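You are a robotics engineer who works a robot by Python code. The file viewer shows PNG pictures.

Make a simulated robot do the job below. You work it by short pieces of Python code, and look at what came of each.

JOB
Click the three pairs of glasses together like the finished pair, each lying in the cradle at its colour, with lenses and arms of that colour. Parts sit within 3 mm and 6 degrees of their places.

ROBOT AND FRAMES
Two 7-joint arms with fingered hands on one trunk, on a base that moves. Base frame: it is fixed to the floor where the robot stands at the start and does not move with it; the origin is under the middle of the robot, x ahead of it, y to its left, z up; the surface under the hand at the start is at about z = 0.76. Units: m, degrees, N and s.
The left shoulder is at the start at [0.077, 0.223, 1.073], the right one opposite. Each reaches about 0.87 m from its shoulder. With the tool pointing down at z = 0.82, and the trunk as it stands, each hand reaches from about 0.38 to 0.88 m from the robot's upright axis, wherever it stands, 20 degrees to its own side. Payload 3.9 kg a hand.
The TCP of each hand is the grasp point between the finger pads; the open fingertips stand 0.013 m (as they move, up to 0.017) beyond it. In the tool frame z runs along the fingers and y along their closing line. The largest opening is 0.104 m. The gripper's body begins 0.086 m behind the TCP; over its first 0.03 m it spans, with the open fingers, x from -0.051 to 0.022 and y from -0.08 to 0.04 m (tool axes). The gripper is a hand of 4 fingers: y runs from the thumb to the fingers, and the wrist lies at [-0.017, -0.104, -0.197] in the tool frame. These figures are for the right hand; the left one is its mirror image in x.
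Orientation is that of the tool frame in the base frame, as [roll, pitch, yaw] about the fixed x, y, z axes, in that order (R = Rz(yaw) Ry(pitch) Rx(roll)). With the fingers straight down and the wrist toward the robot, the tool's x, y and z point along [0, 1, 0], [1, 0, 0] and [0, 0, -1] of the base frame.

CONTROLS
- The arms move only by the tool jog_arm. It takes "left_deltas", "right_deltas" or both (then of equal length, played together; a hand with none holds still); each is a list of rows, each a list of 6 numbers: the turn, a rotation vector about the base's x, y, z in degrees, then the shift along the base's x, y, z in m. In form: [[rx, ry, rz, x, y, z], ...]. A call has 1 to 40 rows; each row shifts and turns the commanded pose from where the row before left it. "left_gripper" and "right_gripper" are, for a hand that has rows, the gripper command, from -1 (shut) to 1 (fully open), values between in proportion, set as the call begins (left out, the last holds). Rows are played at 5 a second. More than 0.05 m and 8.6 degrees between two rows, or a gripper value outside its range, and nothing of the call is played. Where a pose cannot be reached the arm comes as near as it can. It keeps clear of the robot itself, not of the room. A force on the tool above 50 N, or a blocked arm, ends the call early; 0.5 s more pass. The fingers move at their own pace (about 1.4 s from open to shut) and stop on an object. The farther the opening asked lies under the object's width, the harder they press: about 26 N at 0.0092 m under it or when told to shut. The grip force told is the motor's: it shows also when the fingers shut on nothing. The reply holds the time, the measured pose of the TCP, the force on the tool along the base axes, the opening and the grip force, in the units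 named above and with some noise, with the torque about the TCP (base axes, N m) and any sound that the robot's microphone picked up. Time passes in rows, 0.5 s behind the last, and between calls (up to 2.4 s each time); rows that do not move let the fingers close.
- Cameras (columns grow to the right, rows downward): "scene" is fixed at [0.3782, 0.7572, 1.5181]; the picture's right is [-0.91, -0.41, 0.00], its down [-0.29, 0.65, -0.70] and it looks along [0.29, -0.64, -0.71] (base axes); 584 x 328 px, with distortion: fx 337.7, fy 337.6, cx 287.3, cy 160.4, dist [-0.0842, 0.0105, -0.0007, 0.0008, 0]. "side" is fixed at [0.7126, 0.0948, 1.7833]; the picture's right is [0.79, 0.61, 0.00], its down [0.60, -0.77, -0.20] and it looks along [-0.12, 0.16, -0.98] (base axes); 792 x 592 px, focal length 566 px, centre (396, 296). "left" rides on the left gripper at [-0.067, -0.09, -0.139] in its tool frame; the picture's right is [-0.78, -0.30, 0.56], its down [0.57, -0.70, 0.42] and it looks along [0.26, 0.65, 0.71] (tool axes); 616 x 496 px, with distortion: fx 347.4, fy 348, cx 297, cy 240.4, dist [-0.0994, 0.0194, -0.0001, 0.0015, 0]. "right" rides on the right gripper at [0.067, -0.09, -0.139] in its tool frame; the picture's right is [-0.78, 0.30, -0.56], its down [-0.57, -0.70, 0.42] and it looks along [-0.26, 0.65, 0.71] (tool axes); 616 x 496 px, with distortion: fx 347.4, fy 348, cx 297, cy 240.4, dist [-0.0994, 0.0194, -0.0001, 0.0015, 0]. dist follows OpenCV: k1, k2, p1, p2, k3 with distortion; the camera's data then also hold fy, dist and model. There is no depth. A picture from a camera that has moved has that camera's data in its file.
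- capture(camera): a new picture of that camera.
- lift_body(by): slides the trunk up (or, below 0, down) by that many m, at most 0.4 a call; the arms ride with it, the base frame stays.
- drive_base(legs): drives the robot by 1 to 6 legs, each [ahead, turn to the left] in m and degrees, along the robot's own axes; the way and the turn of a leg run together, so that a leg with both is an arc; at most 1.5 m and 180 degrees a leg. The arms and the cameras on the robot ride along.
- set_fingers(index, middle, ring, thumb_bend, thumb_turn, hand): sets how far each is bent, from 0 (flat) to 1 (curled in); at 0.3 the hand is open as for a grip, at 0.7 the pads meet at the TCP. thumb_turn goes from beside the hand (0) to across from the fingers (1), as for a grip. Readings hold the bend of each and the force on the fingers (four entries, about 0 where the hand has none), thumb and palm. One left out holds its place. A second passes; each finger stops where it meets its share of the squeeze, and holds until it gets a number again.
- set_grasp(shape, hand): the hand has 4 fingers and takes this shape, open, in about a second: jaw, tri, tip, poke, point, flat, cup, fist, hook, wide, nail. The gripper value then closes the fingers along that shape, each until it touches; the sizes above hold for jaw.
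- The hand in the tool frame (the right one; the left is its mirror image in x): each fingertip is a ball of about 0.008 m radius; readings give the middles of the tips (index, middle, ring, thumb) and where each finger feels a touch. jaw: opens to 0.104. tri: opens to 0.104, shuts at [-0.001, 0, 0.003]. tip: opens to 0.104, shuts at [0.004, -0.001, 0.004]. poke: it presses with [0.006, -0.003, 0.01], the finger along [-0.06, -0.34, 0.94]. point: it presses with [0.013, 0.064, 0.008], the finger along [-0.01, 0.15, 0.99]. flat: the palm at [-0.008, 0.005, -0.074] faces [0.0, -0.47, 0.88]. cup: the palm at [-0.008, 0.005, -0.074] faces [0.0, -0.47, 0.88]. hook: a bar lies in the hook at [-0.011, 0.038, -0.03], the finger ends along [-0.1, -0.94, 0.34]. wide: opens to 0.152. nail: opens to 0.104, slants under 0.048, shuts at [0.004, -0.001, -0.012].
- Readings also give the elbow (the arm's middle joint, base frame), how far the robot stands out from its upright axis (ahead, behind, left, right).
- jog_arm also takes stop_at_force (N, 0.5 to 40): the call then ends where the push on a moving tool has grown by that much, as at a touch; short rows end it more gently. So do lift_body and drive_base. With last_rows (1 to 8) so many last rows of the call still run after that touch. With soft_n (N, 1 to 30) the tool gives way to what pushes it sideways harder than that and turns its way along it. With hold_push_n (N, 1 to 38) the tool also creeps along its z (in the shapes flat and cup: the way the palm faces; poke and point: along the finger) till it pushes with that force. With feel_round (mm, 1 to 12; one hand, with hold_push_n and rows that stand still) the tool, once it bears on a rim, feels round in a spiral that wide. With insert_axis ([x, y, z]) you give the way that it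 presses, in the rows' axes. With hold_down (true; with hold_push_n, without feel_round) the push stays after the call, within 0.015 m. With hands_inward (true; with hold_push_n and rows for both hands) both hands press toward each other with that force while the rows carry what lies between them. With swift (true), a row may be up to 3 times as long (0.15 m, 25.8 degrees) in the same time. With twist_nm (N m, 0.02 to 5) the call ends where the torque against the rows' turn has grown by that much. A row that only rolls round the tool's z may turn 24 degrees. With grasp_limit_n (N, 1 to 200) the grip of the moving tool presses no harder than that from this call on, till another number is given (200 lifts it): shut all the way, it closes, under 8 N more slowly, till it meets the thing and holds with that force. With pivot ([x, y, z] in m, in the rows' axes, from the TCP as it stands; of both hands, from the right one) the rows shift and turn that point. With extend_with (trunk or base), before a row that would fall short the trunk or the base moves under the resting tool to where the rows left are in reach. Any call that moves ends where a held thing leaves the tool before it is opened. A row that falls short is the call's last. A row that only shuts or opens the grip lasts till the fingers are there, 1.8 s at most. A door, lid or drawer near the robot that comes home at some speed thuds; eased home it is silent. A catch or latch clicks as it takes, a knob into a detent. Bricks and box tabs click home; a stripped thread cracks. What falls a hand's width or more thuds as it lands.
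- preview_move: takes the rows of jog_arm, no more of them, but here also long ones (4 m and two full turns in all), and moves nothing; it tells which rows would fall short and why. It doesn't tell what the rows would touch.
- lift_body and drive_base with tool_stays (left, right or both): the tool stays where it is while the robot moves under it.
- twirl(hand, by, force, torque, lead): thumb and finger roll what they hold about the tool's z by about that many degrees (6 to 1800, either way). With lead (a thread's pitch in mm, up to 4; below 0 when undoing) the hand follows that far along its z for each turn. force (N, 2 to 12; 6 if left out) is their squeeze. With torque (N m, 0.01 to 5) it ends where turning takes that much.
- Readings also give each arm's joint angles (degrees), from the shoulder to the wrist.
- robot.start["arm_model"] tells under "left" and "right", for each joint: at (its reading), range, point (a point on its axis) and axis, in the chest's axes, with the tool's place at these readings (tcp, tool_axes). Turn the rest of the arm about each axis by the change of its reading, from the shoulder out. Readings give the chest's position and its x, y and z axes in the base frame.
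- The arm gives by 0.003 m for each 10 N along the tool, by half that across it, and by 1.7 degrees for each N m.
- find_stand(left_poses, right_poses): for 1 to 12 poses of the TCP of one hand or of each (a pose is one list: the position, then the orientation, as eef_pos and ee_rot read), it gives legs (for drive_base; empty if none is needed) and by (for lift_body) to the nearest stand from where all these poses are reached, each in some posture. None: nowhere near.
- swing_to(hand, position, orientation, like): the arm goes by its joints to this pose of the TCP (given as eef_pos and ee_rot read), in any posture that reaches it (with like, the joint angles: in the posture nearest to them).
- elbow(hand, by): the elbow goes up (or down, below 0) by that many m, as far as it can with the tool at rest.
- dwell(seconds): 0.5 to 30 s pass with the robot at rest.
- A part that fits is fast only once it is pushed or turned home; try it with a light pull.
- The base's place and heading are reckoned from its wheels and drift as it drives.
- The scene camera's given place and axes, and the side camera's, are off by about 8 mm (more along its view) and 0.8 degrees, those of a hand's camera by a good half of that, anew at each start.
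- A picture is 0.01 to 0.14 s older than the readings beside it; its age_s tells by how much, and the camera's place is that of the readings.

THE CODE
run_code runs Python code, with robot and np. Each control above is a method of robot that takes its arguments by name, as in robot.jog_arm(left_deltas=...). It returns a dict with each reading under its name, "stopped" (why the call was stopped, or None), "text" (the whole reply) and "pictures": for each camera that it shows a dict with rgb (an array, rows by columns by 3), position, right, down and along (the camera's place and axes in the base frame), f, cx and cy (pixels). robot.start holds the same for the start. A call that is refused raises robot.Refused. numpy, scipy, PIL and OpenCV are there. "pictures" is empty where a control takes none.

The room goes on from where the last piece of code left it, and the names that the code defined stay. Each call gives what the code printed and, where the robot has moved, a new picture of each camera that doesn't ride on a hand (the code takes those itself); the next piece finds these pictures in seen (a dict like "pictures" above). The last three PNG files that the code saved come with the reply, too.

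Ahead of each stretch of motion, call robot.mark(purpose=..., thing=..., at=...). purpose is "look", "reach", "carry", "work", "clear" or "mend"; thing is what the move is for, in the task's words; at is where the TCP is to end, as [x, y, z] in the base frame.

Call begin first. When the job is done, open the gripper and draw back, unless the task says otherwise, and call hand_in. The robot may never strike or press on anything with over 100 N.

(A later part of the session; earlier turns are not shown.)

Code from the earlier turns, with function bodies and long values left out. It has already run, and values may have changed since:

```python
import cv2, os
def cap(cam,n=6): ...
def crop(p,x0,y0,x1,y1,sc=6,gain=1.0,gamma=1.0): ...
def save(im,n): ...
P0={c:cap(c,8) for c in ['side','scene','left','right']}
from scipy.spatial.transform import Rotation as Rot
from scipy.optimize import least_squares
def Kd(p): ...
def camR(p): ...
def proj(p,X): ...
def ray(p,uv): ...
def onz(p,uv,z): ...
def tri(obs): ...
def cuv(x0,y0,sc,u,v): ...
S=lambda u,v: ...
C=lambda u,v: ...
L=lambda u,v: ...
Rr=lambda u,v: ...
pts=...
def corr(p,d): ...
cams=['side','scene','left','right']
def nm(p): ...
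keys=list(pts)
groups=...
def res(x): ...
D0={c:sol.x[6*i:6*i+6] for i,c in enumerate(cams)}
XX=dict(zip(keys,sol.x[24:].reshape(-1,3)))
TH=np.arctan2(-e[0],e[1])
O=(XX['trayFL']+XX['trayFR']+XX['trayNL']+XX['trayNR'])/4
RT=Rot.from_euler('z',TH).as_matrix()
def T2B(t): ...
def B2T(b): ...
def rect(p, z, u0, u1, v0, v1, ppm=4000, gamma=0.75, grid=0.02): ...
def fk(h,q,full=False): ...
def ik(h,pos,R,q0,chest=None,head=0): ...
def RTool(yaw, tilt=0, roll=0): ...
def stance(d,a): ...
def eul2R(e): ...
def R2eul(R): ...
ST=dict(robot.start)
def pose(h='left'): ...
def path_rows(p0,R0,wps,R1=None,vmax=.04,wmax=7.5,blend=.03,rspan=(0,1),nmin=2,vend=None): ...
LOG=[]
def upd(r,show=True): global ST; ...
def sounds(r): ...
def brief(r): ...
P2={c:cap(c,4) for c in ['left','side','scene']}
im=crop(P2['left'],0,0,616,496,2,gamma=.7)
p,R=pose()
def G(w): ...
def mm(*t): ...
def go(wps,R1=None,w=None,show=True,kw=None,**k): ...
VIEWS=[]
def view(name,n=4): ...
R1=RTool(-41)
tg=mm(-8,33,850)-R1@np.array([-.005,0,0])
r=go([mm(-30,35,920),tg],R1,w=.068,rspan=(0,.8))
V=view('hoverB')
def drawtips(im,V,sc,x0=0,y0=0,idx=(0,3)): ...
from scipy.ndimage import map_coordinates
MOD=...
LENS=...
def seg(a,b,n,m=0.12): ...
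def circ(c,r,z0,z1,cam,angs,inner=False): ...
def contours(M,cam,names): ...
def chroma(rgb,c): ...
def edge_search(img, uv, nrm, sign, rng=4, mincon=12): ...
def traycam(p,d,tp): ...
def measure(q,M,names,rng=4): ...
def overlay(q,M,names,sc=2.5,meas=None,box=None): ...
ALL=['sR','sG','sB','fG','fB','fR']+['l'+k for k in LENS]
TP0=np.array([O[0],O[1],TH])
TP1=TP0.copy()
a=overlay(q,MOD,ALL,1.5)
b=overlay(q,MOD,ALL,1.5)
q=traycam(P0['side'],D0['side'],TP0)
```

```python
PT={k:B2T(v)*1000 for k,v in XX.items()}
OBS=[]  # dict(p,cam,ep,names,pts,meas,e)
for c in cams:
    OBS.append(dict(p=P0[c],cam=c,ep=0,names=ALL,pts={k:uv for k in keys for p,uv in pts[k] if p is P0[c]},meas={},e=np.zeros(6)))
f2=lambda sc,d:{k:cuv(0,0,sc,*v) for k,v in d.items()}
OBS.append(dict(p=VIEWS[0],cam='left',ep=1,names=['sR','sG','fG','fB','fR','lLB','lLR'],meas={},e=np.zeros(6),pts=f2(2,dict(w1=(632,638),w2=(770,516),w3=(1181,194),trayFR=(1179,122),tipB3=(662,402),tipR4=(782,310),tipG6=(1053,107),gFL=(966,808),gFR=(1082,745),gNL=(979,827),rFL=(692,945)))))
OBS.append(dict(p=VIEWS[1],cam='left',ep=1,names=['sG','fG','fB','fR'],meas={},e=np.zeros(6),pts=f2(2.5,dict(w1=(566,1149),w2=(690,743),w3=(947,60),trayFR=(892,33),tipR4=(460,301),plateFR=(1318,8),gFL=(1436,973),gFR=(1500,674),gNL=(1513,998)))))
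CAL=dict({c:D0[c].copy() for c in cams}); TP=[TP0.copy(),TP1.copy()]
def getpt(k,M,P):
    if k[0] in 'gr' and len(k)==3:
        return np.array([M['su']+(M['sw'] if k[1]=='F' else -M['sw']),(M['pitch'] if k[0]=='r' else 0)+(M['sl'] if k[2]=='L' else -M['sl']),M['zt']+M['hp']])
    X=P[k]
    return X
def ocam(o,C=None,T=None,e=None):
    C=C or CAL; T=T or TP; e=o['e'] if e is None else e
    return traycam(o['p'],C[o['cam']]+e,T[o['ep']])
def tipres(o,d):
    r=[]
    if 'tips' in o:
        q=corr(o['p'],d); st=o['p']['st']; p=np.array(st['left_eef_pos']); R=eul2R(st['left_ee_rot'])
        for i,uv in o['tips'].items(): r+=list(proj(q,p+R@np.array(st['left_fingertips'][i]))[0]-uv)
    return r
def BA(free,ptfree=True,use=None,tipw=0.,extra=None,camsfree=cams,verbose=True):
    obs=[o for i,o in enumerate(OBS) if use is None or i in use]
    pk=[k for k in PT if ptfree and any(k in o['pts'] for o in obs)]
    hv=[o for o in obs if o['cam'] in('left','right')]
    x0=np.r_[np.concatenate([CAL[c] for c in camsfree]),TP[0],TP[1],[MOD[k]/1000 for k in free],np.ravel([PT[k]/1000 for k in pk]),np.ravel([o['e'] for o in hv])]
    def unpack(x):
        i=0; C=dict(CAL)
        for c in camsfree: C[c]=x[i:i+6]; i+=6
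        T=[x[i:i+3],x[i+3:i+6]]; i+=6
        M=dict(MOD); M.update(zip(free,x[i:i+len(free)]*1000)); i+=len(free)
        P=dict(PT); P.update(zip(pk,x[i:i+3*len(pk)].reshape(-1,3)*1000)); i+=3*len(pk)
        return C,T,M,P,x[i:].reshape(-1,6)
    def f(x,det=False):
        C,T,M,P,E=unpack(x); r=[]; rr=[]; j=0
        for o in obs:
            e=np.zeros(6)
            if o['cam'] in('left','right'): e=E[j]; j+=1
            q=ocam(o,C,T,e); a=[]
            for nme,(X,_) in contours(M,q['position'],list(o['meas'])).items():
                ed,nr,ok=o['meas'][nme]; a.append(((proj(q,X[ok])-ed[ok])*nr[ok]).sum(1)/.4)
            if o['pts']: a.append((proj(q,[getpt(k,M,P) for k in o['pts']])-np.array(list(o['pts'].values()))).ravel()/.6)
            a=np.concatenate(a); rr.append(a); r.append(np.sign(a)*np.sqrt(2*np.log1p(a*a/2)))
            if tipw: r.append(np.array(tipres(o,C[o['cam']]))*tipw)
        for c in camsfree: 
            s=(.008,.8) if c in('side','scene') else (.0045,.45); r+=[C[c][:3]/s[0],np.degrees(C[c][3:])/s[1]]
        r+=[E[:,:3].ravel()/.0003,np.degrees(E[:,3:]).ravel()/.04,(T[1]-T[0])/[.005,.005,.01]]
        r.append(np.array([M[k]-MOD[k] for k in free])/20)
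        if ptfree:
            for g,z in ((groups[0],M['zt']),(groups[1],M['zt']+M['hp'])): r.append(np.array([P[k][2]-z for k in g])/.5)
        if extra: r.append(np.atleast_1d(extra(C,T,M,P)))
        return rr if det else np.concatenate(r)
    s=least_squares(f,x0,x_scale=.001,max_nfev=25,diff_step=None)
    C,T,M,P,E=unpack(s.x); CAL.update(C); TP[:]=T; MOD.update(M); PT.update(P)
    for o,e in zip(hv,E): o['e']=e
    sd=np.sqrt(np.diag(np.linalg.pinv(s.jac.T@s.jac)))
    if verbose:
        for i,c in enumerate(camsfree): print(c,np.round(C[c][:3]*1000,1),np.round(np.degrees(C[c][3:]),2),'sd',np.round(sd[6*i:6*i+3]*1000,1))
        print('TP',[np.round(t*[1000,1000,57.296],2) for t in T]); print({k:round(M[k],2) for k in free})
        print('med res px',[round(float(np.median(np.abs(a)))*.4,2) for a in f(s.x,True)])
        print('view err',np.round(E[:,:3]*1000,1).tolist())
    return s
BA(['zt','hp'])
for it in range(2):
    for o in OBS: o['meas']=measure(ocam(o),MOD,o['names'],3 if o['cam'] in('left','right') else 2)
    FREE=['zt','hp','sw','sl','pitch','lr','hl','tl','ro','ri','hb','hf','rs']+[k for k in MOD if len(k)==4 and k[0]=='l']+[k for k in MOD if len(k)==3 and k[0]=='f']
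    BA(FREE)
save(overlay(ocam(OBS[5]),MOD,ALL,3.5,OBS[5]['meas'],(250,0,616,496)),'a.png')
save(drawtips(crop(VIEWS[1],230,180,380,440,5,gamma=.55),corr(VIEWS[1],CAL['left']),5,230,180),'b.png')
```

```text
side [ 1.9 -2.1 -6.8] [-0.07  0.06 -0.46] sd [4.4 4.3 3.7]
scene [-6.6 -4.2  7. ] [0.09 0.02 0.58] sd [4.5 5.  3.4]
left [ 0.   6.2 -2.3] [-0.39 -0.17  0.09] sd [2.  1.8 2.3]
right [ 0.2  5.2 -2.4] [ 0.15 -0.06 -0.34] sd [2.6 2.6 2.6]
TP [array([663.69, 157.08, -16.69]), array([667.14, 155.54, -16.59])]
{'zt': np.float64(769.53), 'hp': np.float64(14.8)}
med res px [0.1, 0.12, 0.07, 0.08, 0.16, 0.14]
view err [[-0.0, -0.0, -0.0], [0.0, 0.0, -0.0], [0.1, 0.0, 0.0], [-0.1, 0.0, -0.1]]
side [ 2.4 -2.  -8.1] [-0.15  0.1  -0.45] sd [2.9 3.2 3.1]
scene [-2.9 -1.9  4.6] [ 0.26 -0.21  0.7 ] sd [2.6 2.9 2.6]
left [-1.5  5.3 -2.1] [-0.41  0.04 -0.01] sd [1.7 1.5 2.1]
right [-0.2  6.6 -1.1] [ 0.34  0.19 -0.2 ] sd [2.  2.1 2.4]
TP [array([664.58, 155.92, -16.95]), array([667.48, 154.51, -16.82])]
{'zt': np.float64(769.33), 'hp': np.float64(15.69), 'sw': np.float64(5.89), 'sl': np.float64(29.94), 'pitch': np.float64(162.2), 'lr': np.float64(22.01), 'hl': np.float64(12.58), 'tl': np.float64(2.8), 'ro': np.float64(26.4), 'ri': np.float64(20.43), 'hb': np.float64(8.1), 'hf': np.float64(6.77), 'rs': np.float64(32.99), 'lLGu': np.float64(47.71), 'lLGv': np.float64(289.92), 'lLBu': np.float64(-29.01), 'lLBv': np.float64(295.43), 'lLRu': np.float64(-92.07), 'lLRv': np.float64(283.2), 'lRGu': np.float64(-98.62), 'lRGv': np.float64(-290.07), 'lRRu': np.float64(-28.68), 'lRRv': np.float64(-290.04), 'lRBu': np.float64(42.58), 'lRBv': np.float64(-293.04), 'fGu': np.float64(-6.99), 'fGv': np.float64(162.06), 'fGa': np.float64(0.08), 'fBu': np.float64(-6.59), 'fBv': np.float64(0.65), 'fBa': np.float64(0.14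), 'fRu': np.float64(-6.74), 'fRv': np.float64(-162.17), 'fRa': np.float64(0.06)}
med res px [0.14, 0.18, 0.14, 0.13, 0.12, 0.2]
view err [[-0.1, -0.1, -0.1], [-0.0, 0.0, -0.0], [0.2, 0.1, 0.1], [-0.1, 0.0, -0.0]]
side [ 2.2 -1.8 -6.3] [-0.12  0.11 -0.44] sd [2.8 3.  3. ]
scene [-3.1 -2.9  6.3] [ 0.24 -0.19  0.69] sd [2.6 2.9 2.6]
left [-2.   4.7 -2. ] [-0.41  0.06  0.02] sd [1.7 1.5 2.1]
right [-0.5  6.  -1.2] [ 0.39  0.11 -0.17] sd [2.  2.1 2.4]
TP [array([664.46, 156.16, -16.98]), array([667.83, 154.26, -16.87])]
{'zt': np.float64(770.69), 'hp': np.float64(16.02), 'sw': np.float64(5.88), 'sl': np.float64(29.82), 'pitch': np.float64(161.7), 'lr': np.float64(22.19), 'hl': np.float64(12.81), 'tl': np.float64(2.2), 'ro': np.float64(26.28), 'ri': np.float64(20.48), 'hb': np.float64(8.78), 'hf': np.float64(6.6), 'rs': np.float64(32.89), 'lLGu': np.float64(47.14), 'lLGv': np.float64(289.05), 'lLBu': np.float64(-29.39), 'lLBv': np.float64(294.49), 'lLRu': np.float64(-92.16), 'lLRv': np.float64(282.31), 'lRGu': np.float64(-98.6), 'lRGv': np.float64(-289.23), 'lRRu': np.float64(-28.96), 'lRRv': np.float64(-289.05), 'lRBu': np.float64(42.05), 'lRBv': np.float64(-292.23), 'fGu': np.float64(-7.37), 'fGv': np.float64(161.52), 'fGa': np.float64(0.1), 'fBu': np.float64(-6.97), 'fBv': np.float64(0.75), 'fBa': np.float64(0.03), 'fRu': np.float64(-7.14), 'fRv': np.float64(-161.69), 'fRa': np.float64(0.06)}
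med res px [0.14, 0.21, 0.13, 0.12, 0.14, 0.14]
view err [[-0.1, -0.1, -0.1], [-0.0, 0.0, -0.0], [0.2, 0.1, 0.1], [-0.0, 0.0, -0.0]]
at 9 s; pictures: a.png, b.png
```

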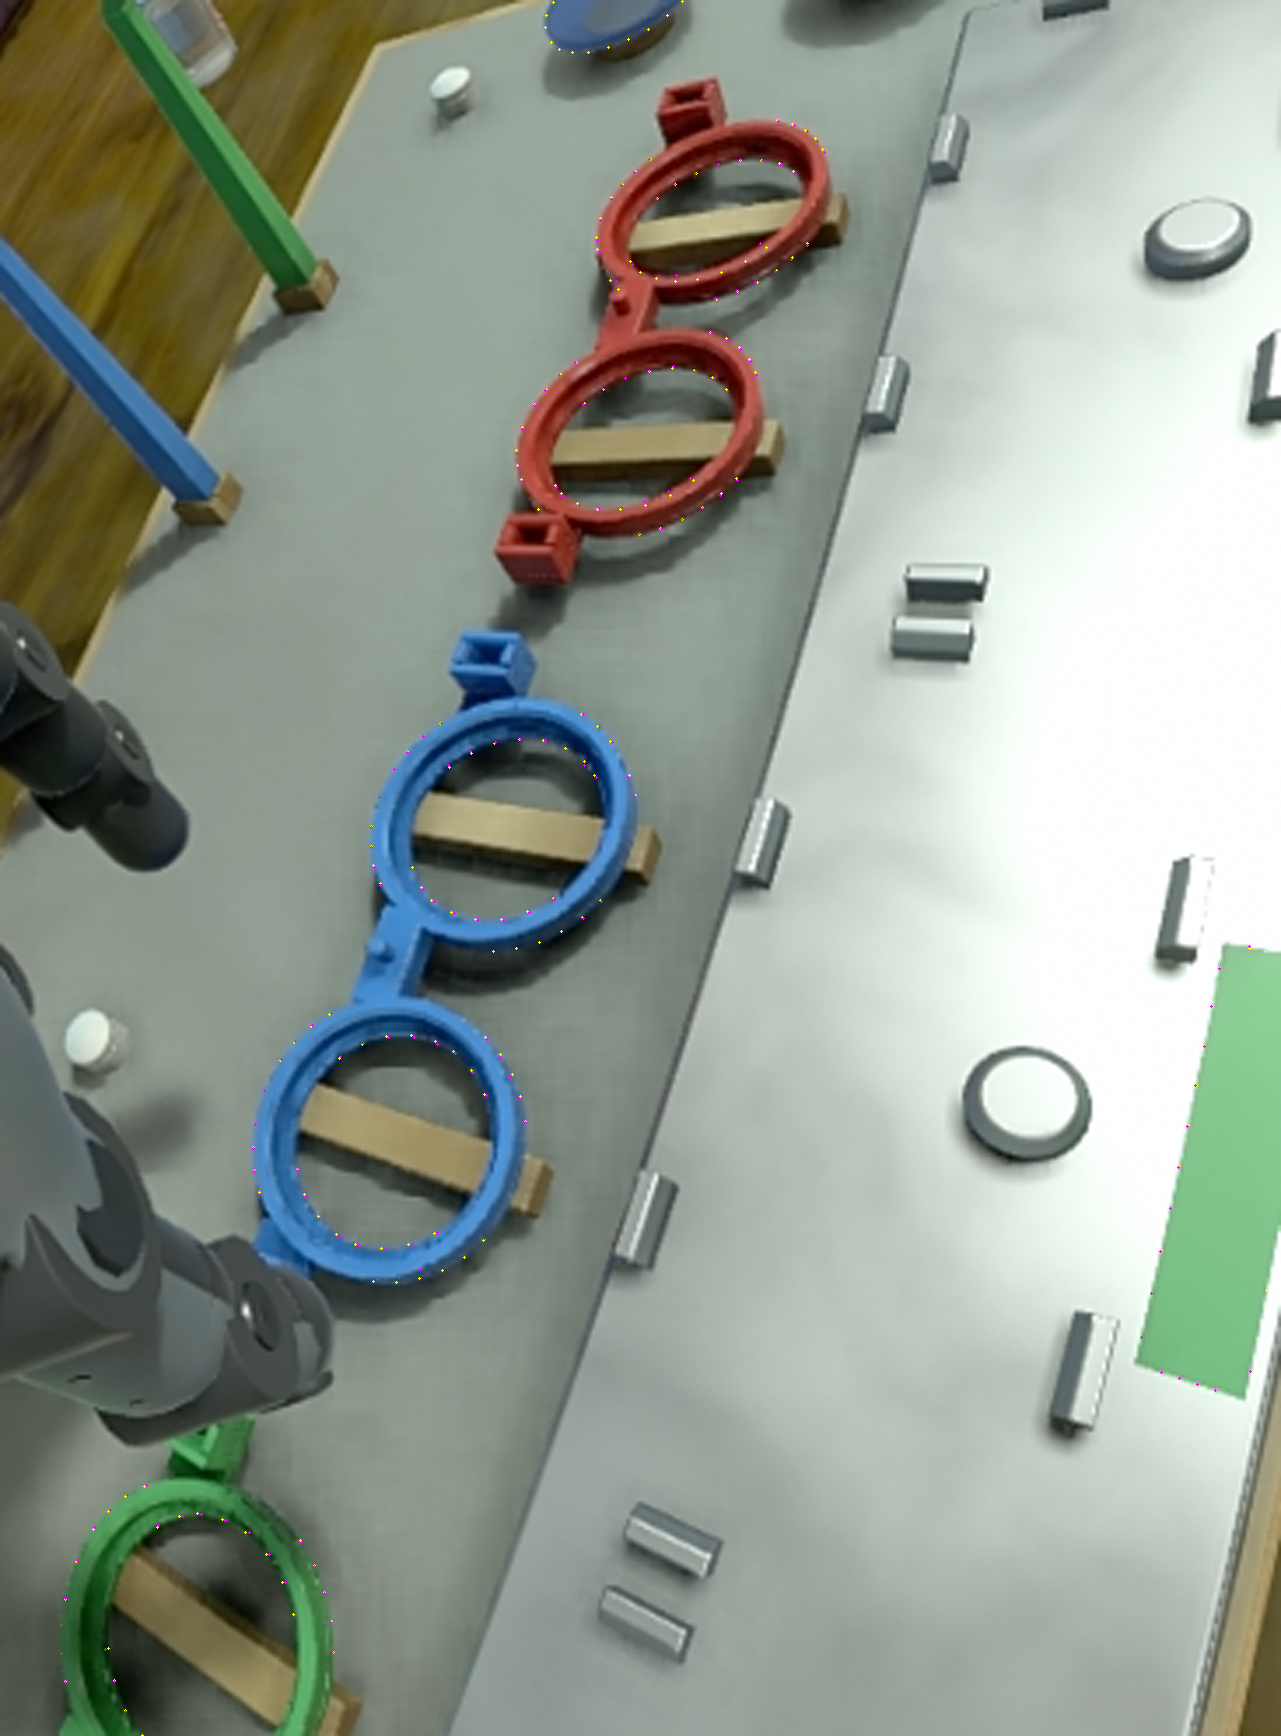

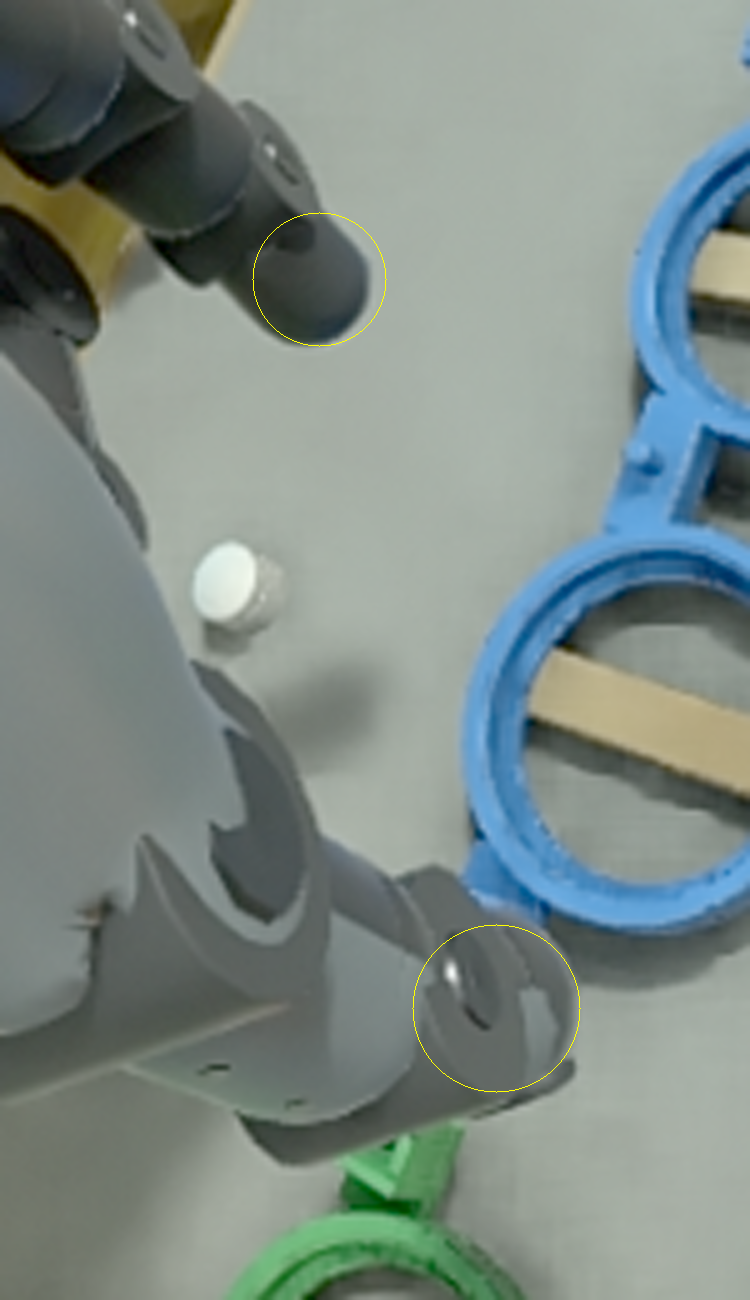

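```python
P0['left']['st']={k:v for k,v in robot.start.items() if k not in('pictures','arm_model')}
P0['right']['st']={'left_eef_pos':robot.start['right_eef_pos'],'left_ee_rot':robot.start['right_ee_rot'],'left_fingertips':robot.start['right_fingertips']}
OBS[2]['tips']={0:cuv(170,130,4,452,328),1:cuv(170,130,4,342,414)}
OBS[3]['tips']={0:cuv(200,130,4,1173+50-800,328),1:cuv(200,130,4,1288+49-800,414)}
OBS[5]['tips']={0:cuv(230,180,5,304,281),3:cuv(230,180,5,492,986)}
for o in OBS: o['meas']=measure(ocam(o),MOD,o['names'],2)
BA(FREE,tipw=1.5)
print([np.round(tipres(o,CAL[o['cam']]),1) for o in OBS])
def setT():
    global O,TH,RT
    O=np.array([TP[1][0],TP[1][1],0]); TH=TP[1][2]; RT=Rot.from_euler('z',TH).as_matrix()
setT()
def rectq(q,z,u0,u1,v0,v1,ppm=8,gamma=.75,grid=10):
    us=u1-np.arange(int((u1-u0)*ppm))/ppm; vs=v1-np.arange(int((v1-v0)*ppm))/ppm
    V,U=np.meshgrid(vs,us); uv=proj(q,np.c_[U.ravel(),V.ravel(),np.full(U.size,z)]).reshape(U.shape+(2,)).astype(np.float32)
    im=cv2.remap(q['rgb'],uv[...,0],uv[...,1],cv2.INTER_CUBIC); im=(255*(im/255.)**gamma).astype(np.uint8).copy()
    for u in np.arange(np.ceil(u0/grid)*grid,u1,grid):
        y=int(round((u1-u)*ppm)); cv2.line(im,(0,y),(8,y),(255,0,0),1); cv2.putText(im,'%d'%round(u),(10,y+4),0,.4,(255,0,0),1)
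    for v in np.arange(np.ceil(v0/grid)*grid,v1,grid):
        x=int(round((v1-v)*ppm)); cv2.line(im,(x,0),(x,8),(255,0,0),1); cv2.putText(im,'%d'%round(v),(x-10,20),0,.4,(255,0,0),1)
    return im
zp=MOD['zt']+MOD['hp']
print([np.round(ocam(o)['position']) for o in OBS])
save(np.vstack([rectq(ocam(OBS[i]),zp,-140,-50,-100,100,7) for i in (5,4)]),'a.png')
save(np.vstack([rectq(ocam(OBS[i]),MOD['zt']+MOD['hb']+MOD['hf'],-45,30,-110,90,7) for i in (5,4,2)]),'b.png')
```

```text
side [-1.8 -1.4 -7. ] [-0.08  0.17 -0.18] sd [2.4 2.9 1.1]
scene [-2.8 -4.4  6.4] [0.23 0.   0.88] sd [1.9 2.2 1.3]
left [-1.1  5.  -4.3] [-0.28  0.16  0.26] sd [0.3 0.3 0.6]
right [ 0.4  7.  -3.8] [ 0.03  0.11 -0.05] sd [0.7 0.8 1. ]
TP [array([661.77, 154.06, -17.24]), array([665.41, 154.23, -17.16])]
{'zt': np.float64(771.72), 'hp': np.float64(16.11), 'sw': np.float64(5.87), 'sl': np.float64(29.82), 'pitch': np.float64(161.65), 'lr': np.float64(22.2), 'hl': np.float64(12.98), 'tl': np.float64(2.16), 'ro': np.float64(26.27), 'ri': np.float64(20.47), 'hb': np.float64(8.85), 'hf': np.float64(6.59), 'rs': np.float64(32.88), 'lLGu': np.float64(47.07), 'lLGv': np.float64(288.98), 'lLBu': np.float64(-29.43), 'lLBv': np.float64(294.46), 'lLRu': np.float64(-92.19), 'lLRv': np.float64(282.27), 'lRGu': np.float64(-98.64), 'lRGv': np.float64(-289.0), 'lRRu': np.float64(-29.0), 'lRRv': np.float64(-288.83), 'lRBu': np.float64(41.92), 'lRBv': np.float64(-292.05), 'fGu': np.float64(-7.41), 'fGv': np.float64(161.49), 'fGa': np.float64(0.1), 'fBu': np.float64(-7.03), 'fBv': np.float64(0.77), 'fBa': np.float64(-0.0), 'fRu': np.float64(-7.24), 'fRv': np.float64(-161.53), 'fRa': np.float64(0.06)}
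med res px [0.14, 0.21, 0.12, 0.11, 0.12, 0.13]
view err [[-0.3, -0.2, -0.1], [-0.0, 0.2, -0.0], [-0.2, 0.5, 0.2], [0.1, -0.5, 0.2]]
[array([], dtype=float64), array([], dtype=float64), array([ 1. , -1.4,  1.7, -1.5]), array([ 0.6, -0.7, -0.5,  0.3]), array([], dtype=float64), array([ 0.9,  0. , -1.7,  2.5])]
[array([  65.,  -43., 1790.]), array([-442.,  488., 1517.]), array([-338.,   82., 1177.]), array([-136., -287., 1138.]), array([-166.,   -6., 1177.]), array([-118.,   50.,  991.])]
at 9 s; pictures: a.png, b.png
```

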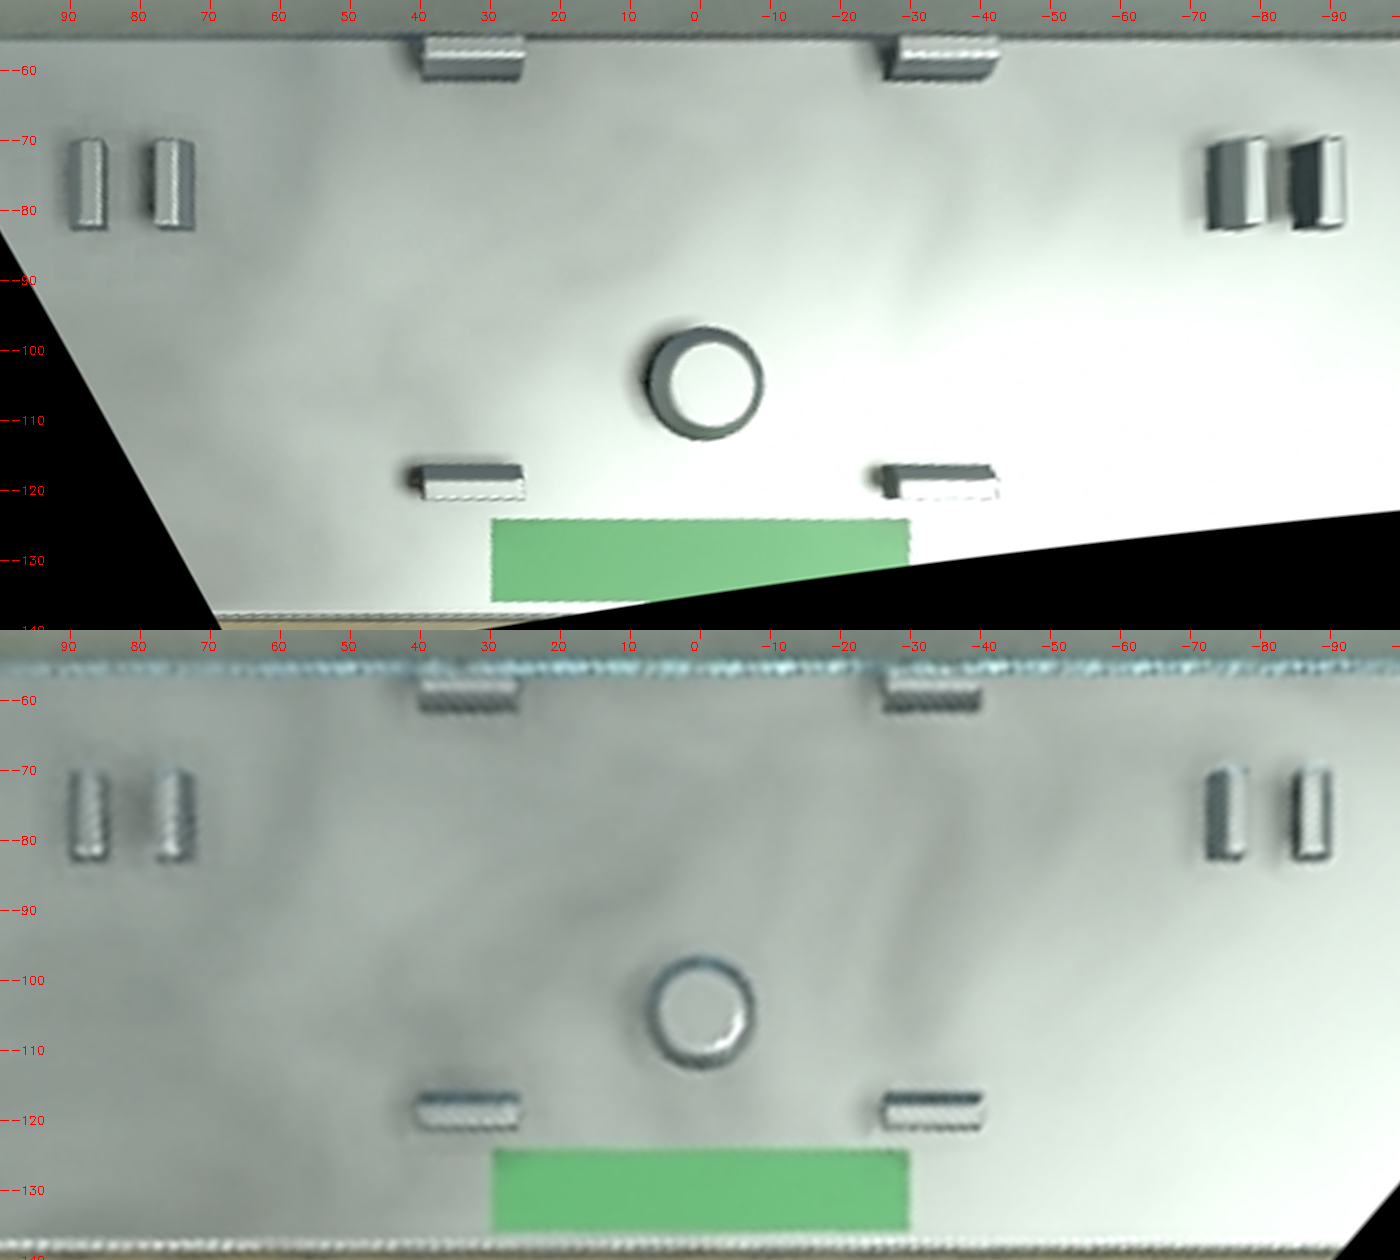

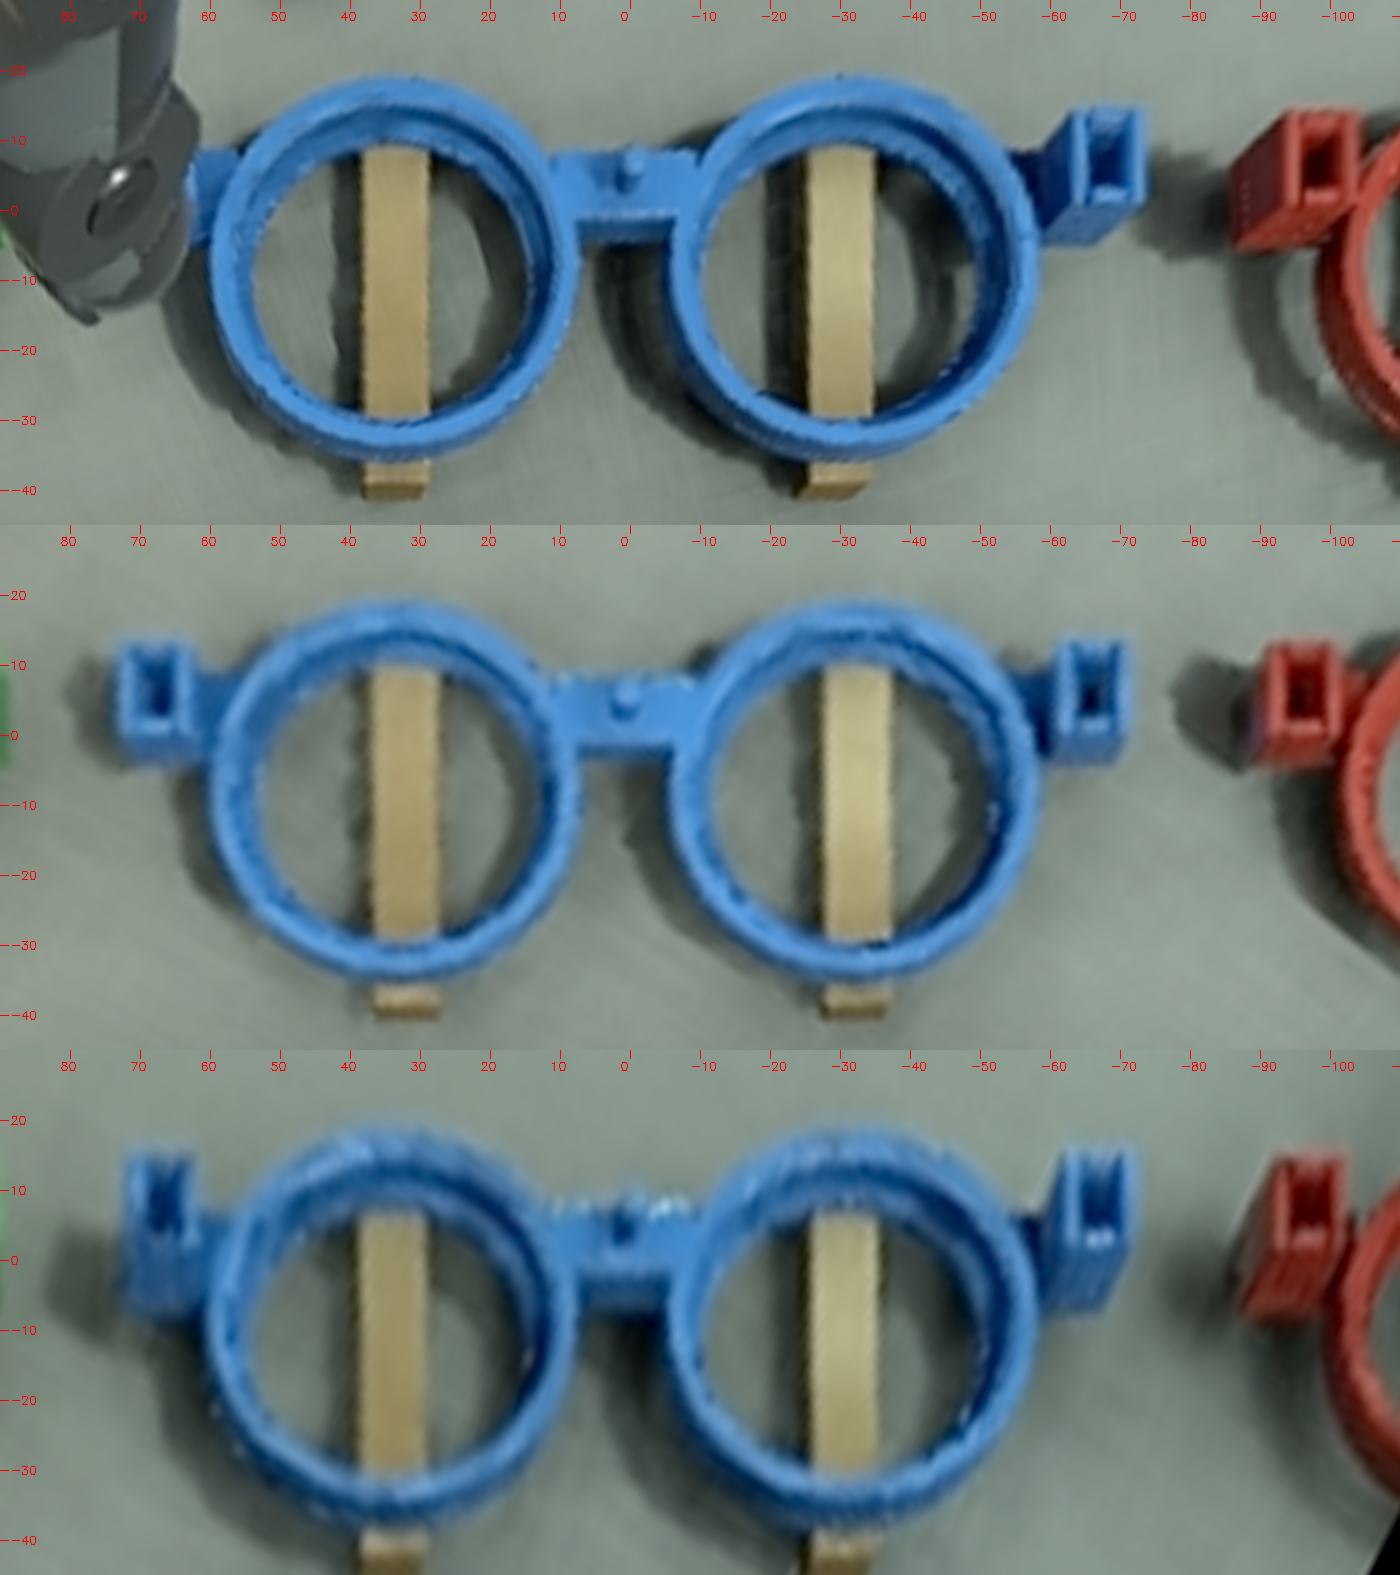

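```python
def tool_for(center,yaw,I,T,tilt=0.,lean=0.):
    """tool pose putting the middle of the two tips at center (tray mm), their line level at yaw (from +u); tilt: fingers lean forward about the tray's v; lean: about the tips' line"""
    I,T=np.array(I),np.array(T); y=(I-T)/np.linalg.norm(I-T); z=np.array([0,0,1.]); z-=y*(z@y); z/=np.linalg.norm(z)
    Fm=np.c_[np.cross(y,z),y,z]
    R=RTool(yaw,tilt)@Rot.from_euler('y',lean,degrees=True).as_matrix()@Fm.T
    return mm(*center)-R@((I+T)/2),R
def tipsT(st=None):
    st=st or ST; p=np.array(st['left_eef_pos']); R=eul2R(st['left_ee_rot']); t=st['left_fingertips']
    return B2T(p+R@np.array(t[0]))*1000,B2T(p+R@np.array(t[3]))*1000
def tipinfo():
    I,T=tipsT(); d=I-T; print('  tips I',np.round(I,1),'T',np.round(T,1),'mid',np.round((I+T)/2,1),'yaw',round(np.degrees(np.arctan2(d[1],d[0])),1),'dist',round(np.linalg.norm(d),1),'tool',ST['left_fingertips'][0],ST['left_fingertips'][3],'ff',ST['left_finger forces'])
I53,T53=(-0.0095,0.0335,0.0057),(0.0002,-0.0348,0.004)
zf=MOD['zt']+MOD['hb']+MOD['hf']
c=np.array([MOD['fBu'],MOD['fBv']+MOD['rs'],zf-1.2])
tg,R1=tool_for(c,-33,I53,T53)
robot.mark(purpose='reach',thing='blue frame',at=tg.tolist())
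r=go([tg+[0,0,.025],tg],R1,w=.062,rspan=(0,.6),vmax=.016); tipinfo(); print(c,tg,r['left_eef_pos'])
V=view('atB')
save(drawtips(crop(V,150,100,616,496,3.3,gamma=.7),corr(V,CAL['left']),3.3,150,100),'a.png')
```

```text
t 10.7 stop None | tray [ -6.4  37.9 790.2] rot [178.6, 0.5, 47.6] F [0.2, 0.4, -0.9] w 0.061 grip 0.1 ["left joints allow a turn about the tool's z of: [180.0, -230.0]"]
  tips I [ 23.5  11.9 787.1] T [-42.2  54.6 786.5] mid [ -9.3  33.3 786.8] yaw -33.0 dist 78.3 tool [-0.0107, 0.038, 0.0041] [-0.0001, -0.0396, 0.0027] ff [0.1, 0.0, 0.0, 0.0, 0.0, 0.0]
[ -7.0301  33.6487 785.9639] [0.6721 0.1916 0.7908] [0.6705, 0.1923, 0.7902]
at 11 s; pictures: scene, side, a.png
```

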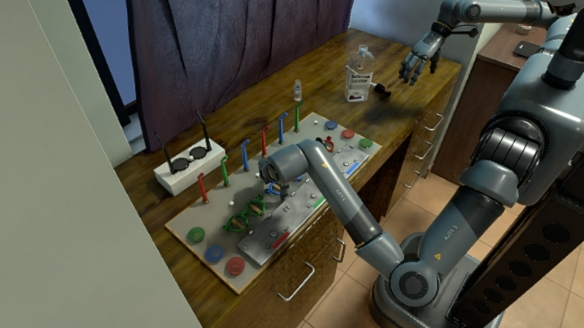

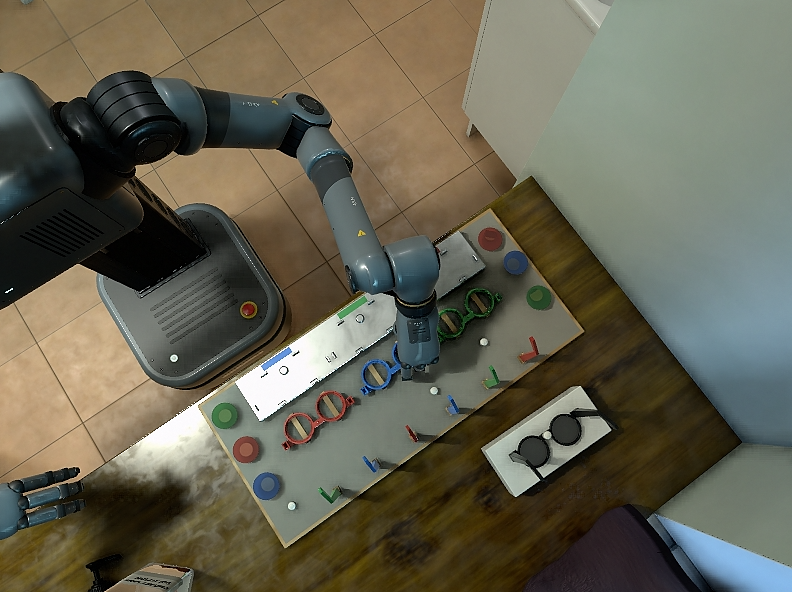

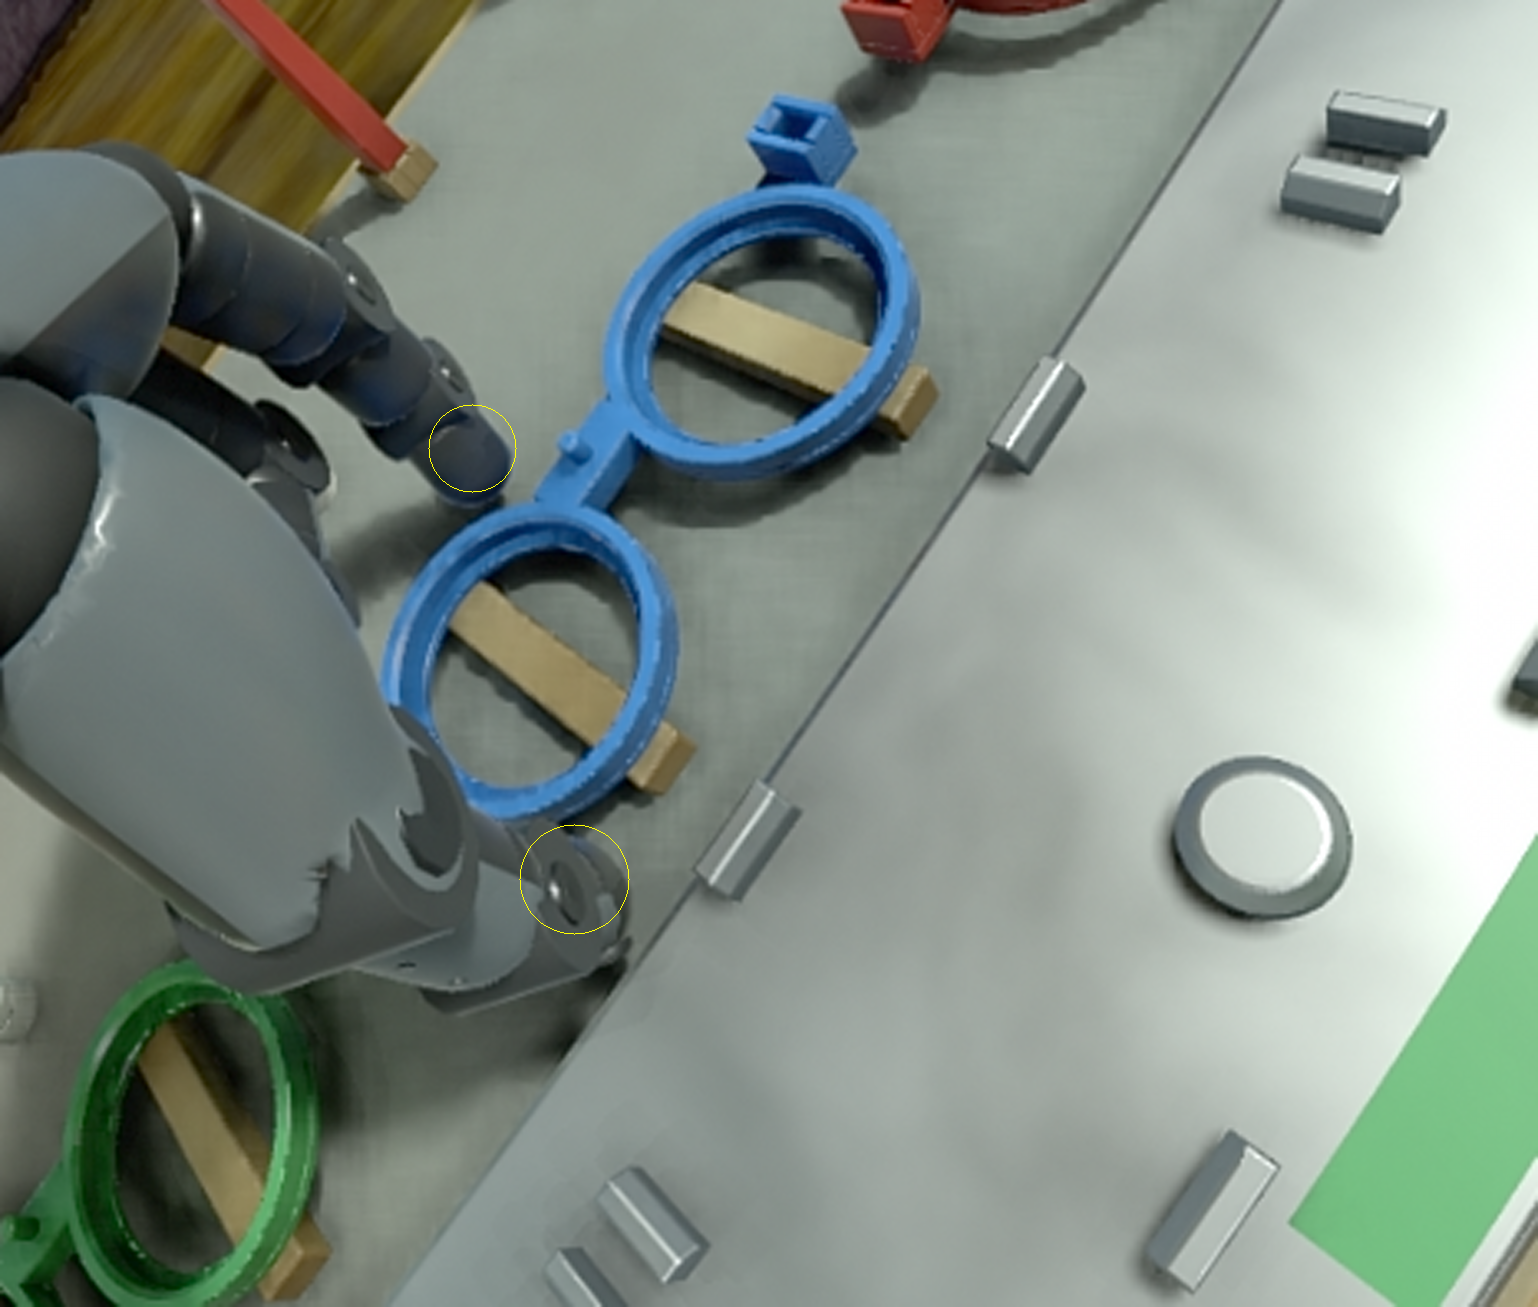

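```python
print(robot.capture(camera='left')['text'],robot.capture(camera='left')['taken'])
def camtool(V):
    st=V['st']; p=np.array(st['left_eef_pos']); R=eul2R(st['left_ee_rot']); return R.T@(V['position']-p)*1000, np.degrees(Rot.from_matrix(R.T@camR(V)).as_rotvec())
for v in [P0['left']]+VIEWS: print(camtool(v))
def addview(V,names,rng=(6,3,2),show=True):
    o=dict(p=V,cam='left',ep=1,names=names,pts={},meas={},e=np.zeros(6))
    for g in rng:
        o['meas']=measure(ocam(o),MOD,names,g)
        def f(e):
            q=ocam(o,e=e); a=[]
            for nme,(X,_) in contours(MOD,q['position'],list(o['meas'])).items():
                ed,nr,ok=o['meas'][nme]; a.append(((proj(q,X[ok])-ed[ok])*nr[ok]).sum(1)/.4)
            a=np.concatenate(a); return np.r_[np.sign(a)*np.sqrt(2*np.log1p(a*a/2)),e[:3]/.002,np.degrees(e[3:])/.2]
        o['e']=least_squares(f,o['e'],x_scale=.001).x
    q0=ocam(o,e=np.zeros(6)); q=ocam(o); st=V['st']; tcp=B2T(st['left_eef_pos'])*1000
    tcp2=q['position']+camR(q)@(camR(q0).T@(tcp-q0['position']))
    if show: print('view',V['name'],'e',np.round(o['e'][:3]*1000,1),np.round(np.degrees(o['e'][3:]),2),'TCP shift',np.round(tcp2-tcp,2),{k:int(m[2].sum()) for k,m in o['meas'].items()})
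    o['shift']=tcp2-tcp
    return o
o=addview(V,['sG','fG','fB','fR']); OBS.append(o)
save(drawtips(crop(V,260,190,340,270,12,gamma=.5),corr(V,CAL['left']),12,260,190),'a.png')
BA(FREE,tipw=0)
print([np.round(tipres(o,CAL[o['cam']]),1) for o in OBS])
```

```text
taken 
(array([ -67.3,  -89.3, -138. ]), array([ -35.9849,  -47.0182, -139.8013]))
(array([ -68.9048,  -87.8457, -139.3   ]), array([ -35.937 ,  -47.1556, -139.8347]))
(array([ -68.6809,  -89.0372, -138.5201]), array([ -35.9954,  -46.9952, -139.6422]))
(array([ -67.7937,  -90.2106, -138.0588]), array([ -36.1273,  -46.9216, -139.7165]))
view atB e [-0.7 -3.  -0.3] [ 0.06  0.04 -0.05] TCP shift [ 1.34 -2.26  1.89] {'sG': 11, 'fG': 32, 'fB': 67, 'fR': 41}
side [ 3.2  0.  -5.9] [-0.1   0.08 -0.61] sd [2.8 3.  2.8]
scene [-2.8 -1.5  6.6] [ 0.19 -0.27  0.54] sd [2.6 2.9 2.4]
left [-0.2  5.3 -0.1] [-0.56  0.05 -0.09] sd [1.7 1.4 2. ]
right [-0.3  7.   2.4] [ 0.42  0.03 -0.31] sd [2.  2.  2.3]
TP [array([665.47, 155.92, -16.8 ]), array([667.36, 154.92, -16.7 ])]
{'zt': np.float64(765.92), 'hp': np.float64(16.67), 'sw': np.float64(5.93), 'sl': np.float64(29.94), 'pitch': np.float64(162.26), 'lr': np.float64(22.28), 'hl': np.float64(13.26), 'tl': np.float64(2.16), 'ro': np.float64(26.41), 'ri': np.float64(20.53), 'hb': np.float64(9.22), 'hf': np.float64(6.5), 'rs': np.float64(32.99), 'lLGu': np.float64(47.75), 'lLGv': np.float64(290.05), 'lLBu': np.float64(-29.01), 'lLBv': np.float64(295.54), 'lLRu': np.float64(-91.99), 'lLRv': np.float64(283.36), 'lRGu': np.float64(-98.56), 'lRGv': np.float64(-290.2), 'lRRu': np.float64(-28.66), 'lRRv': np.float64(-290.03), 'lRBu': np.float64(42.58), 'lRBv': np.float64(-293.27), 'fGu': np.float64(-6.92), 'fGv': np.float64(162.12), 'fGa': np.float64(0.15), 'fBu': np.float64(-6.55), 'fBv':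 np.float64(0.72), 'fBa': np.float64(0.03), 'fRu': np.float64(-6.74), 'fRv': np.float64(-162.24), 'fRa': np.float64(0.04)}
med res px [0.13, 0.2, 0.11, 0.11, 0.13, 0.14, 0.15]
view err [[-0.2, -0.1, -0.2], [-0.0, 0.0, 0.0], [-0.0, 0.5, 0.1], [0.2, 1.0, 0.1], [-0.0, -1.4, 0.0]]
[array([], dtype=float64), array([], dtype=float64), array([ 0.2, -4.1,  0.3, -3.9]), array([2.6, 0.9, 2.2, 2.6]), array([], dtype=float64), array([ 0. , -2.2, -3.1,  4.1]), array([], dtype=float64)]
at 11 s; pictures: a.png
```

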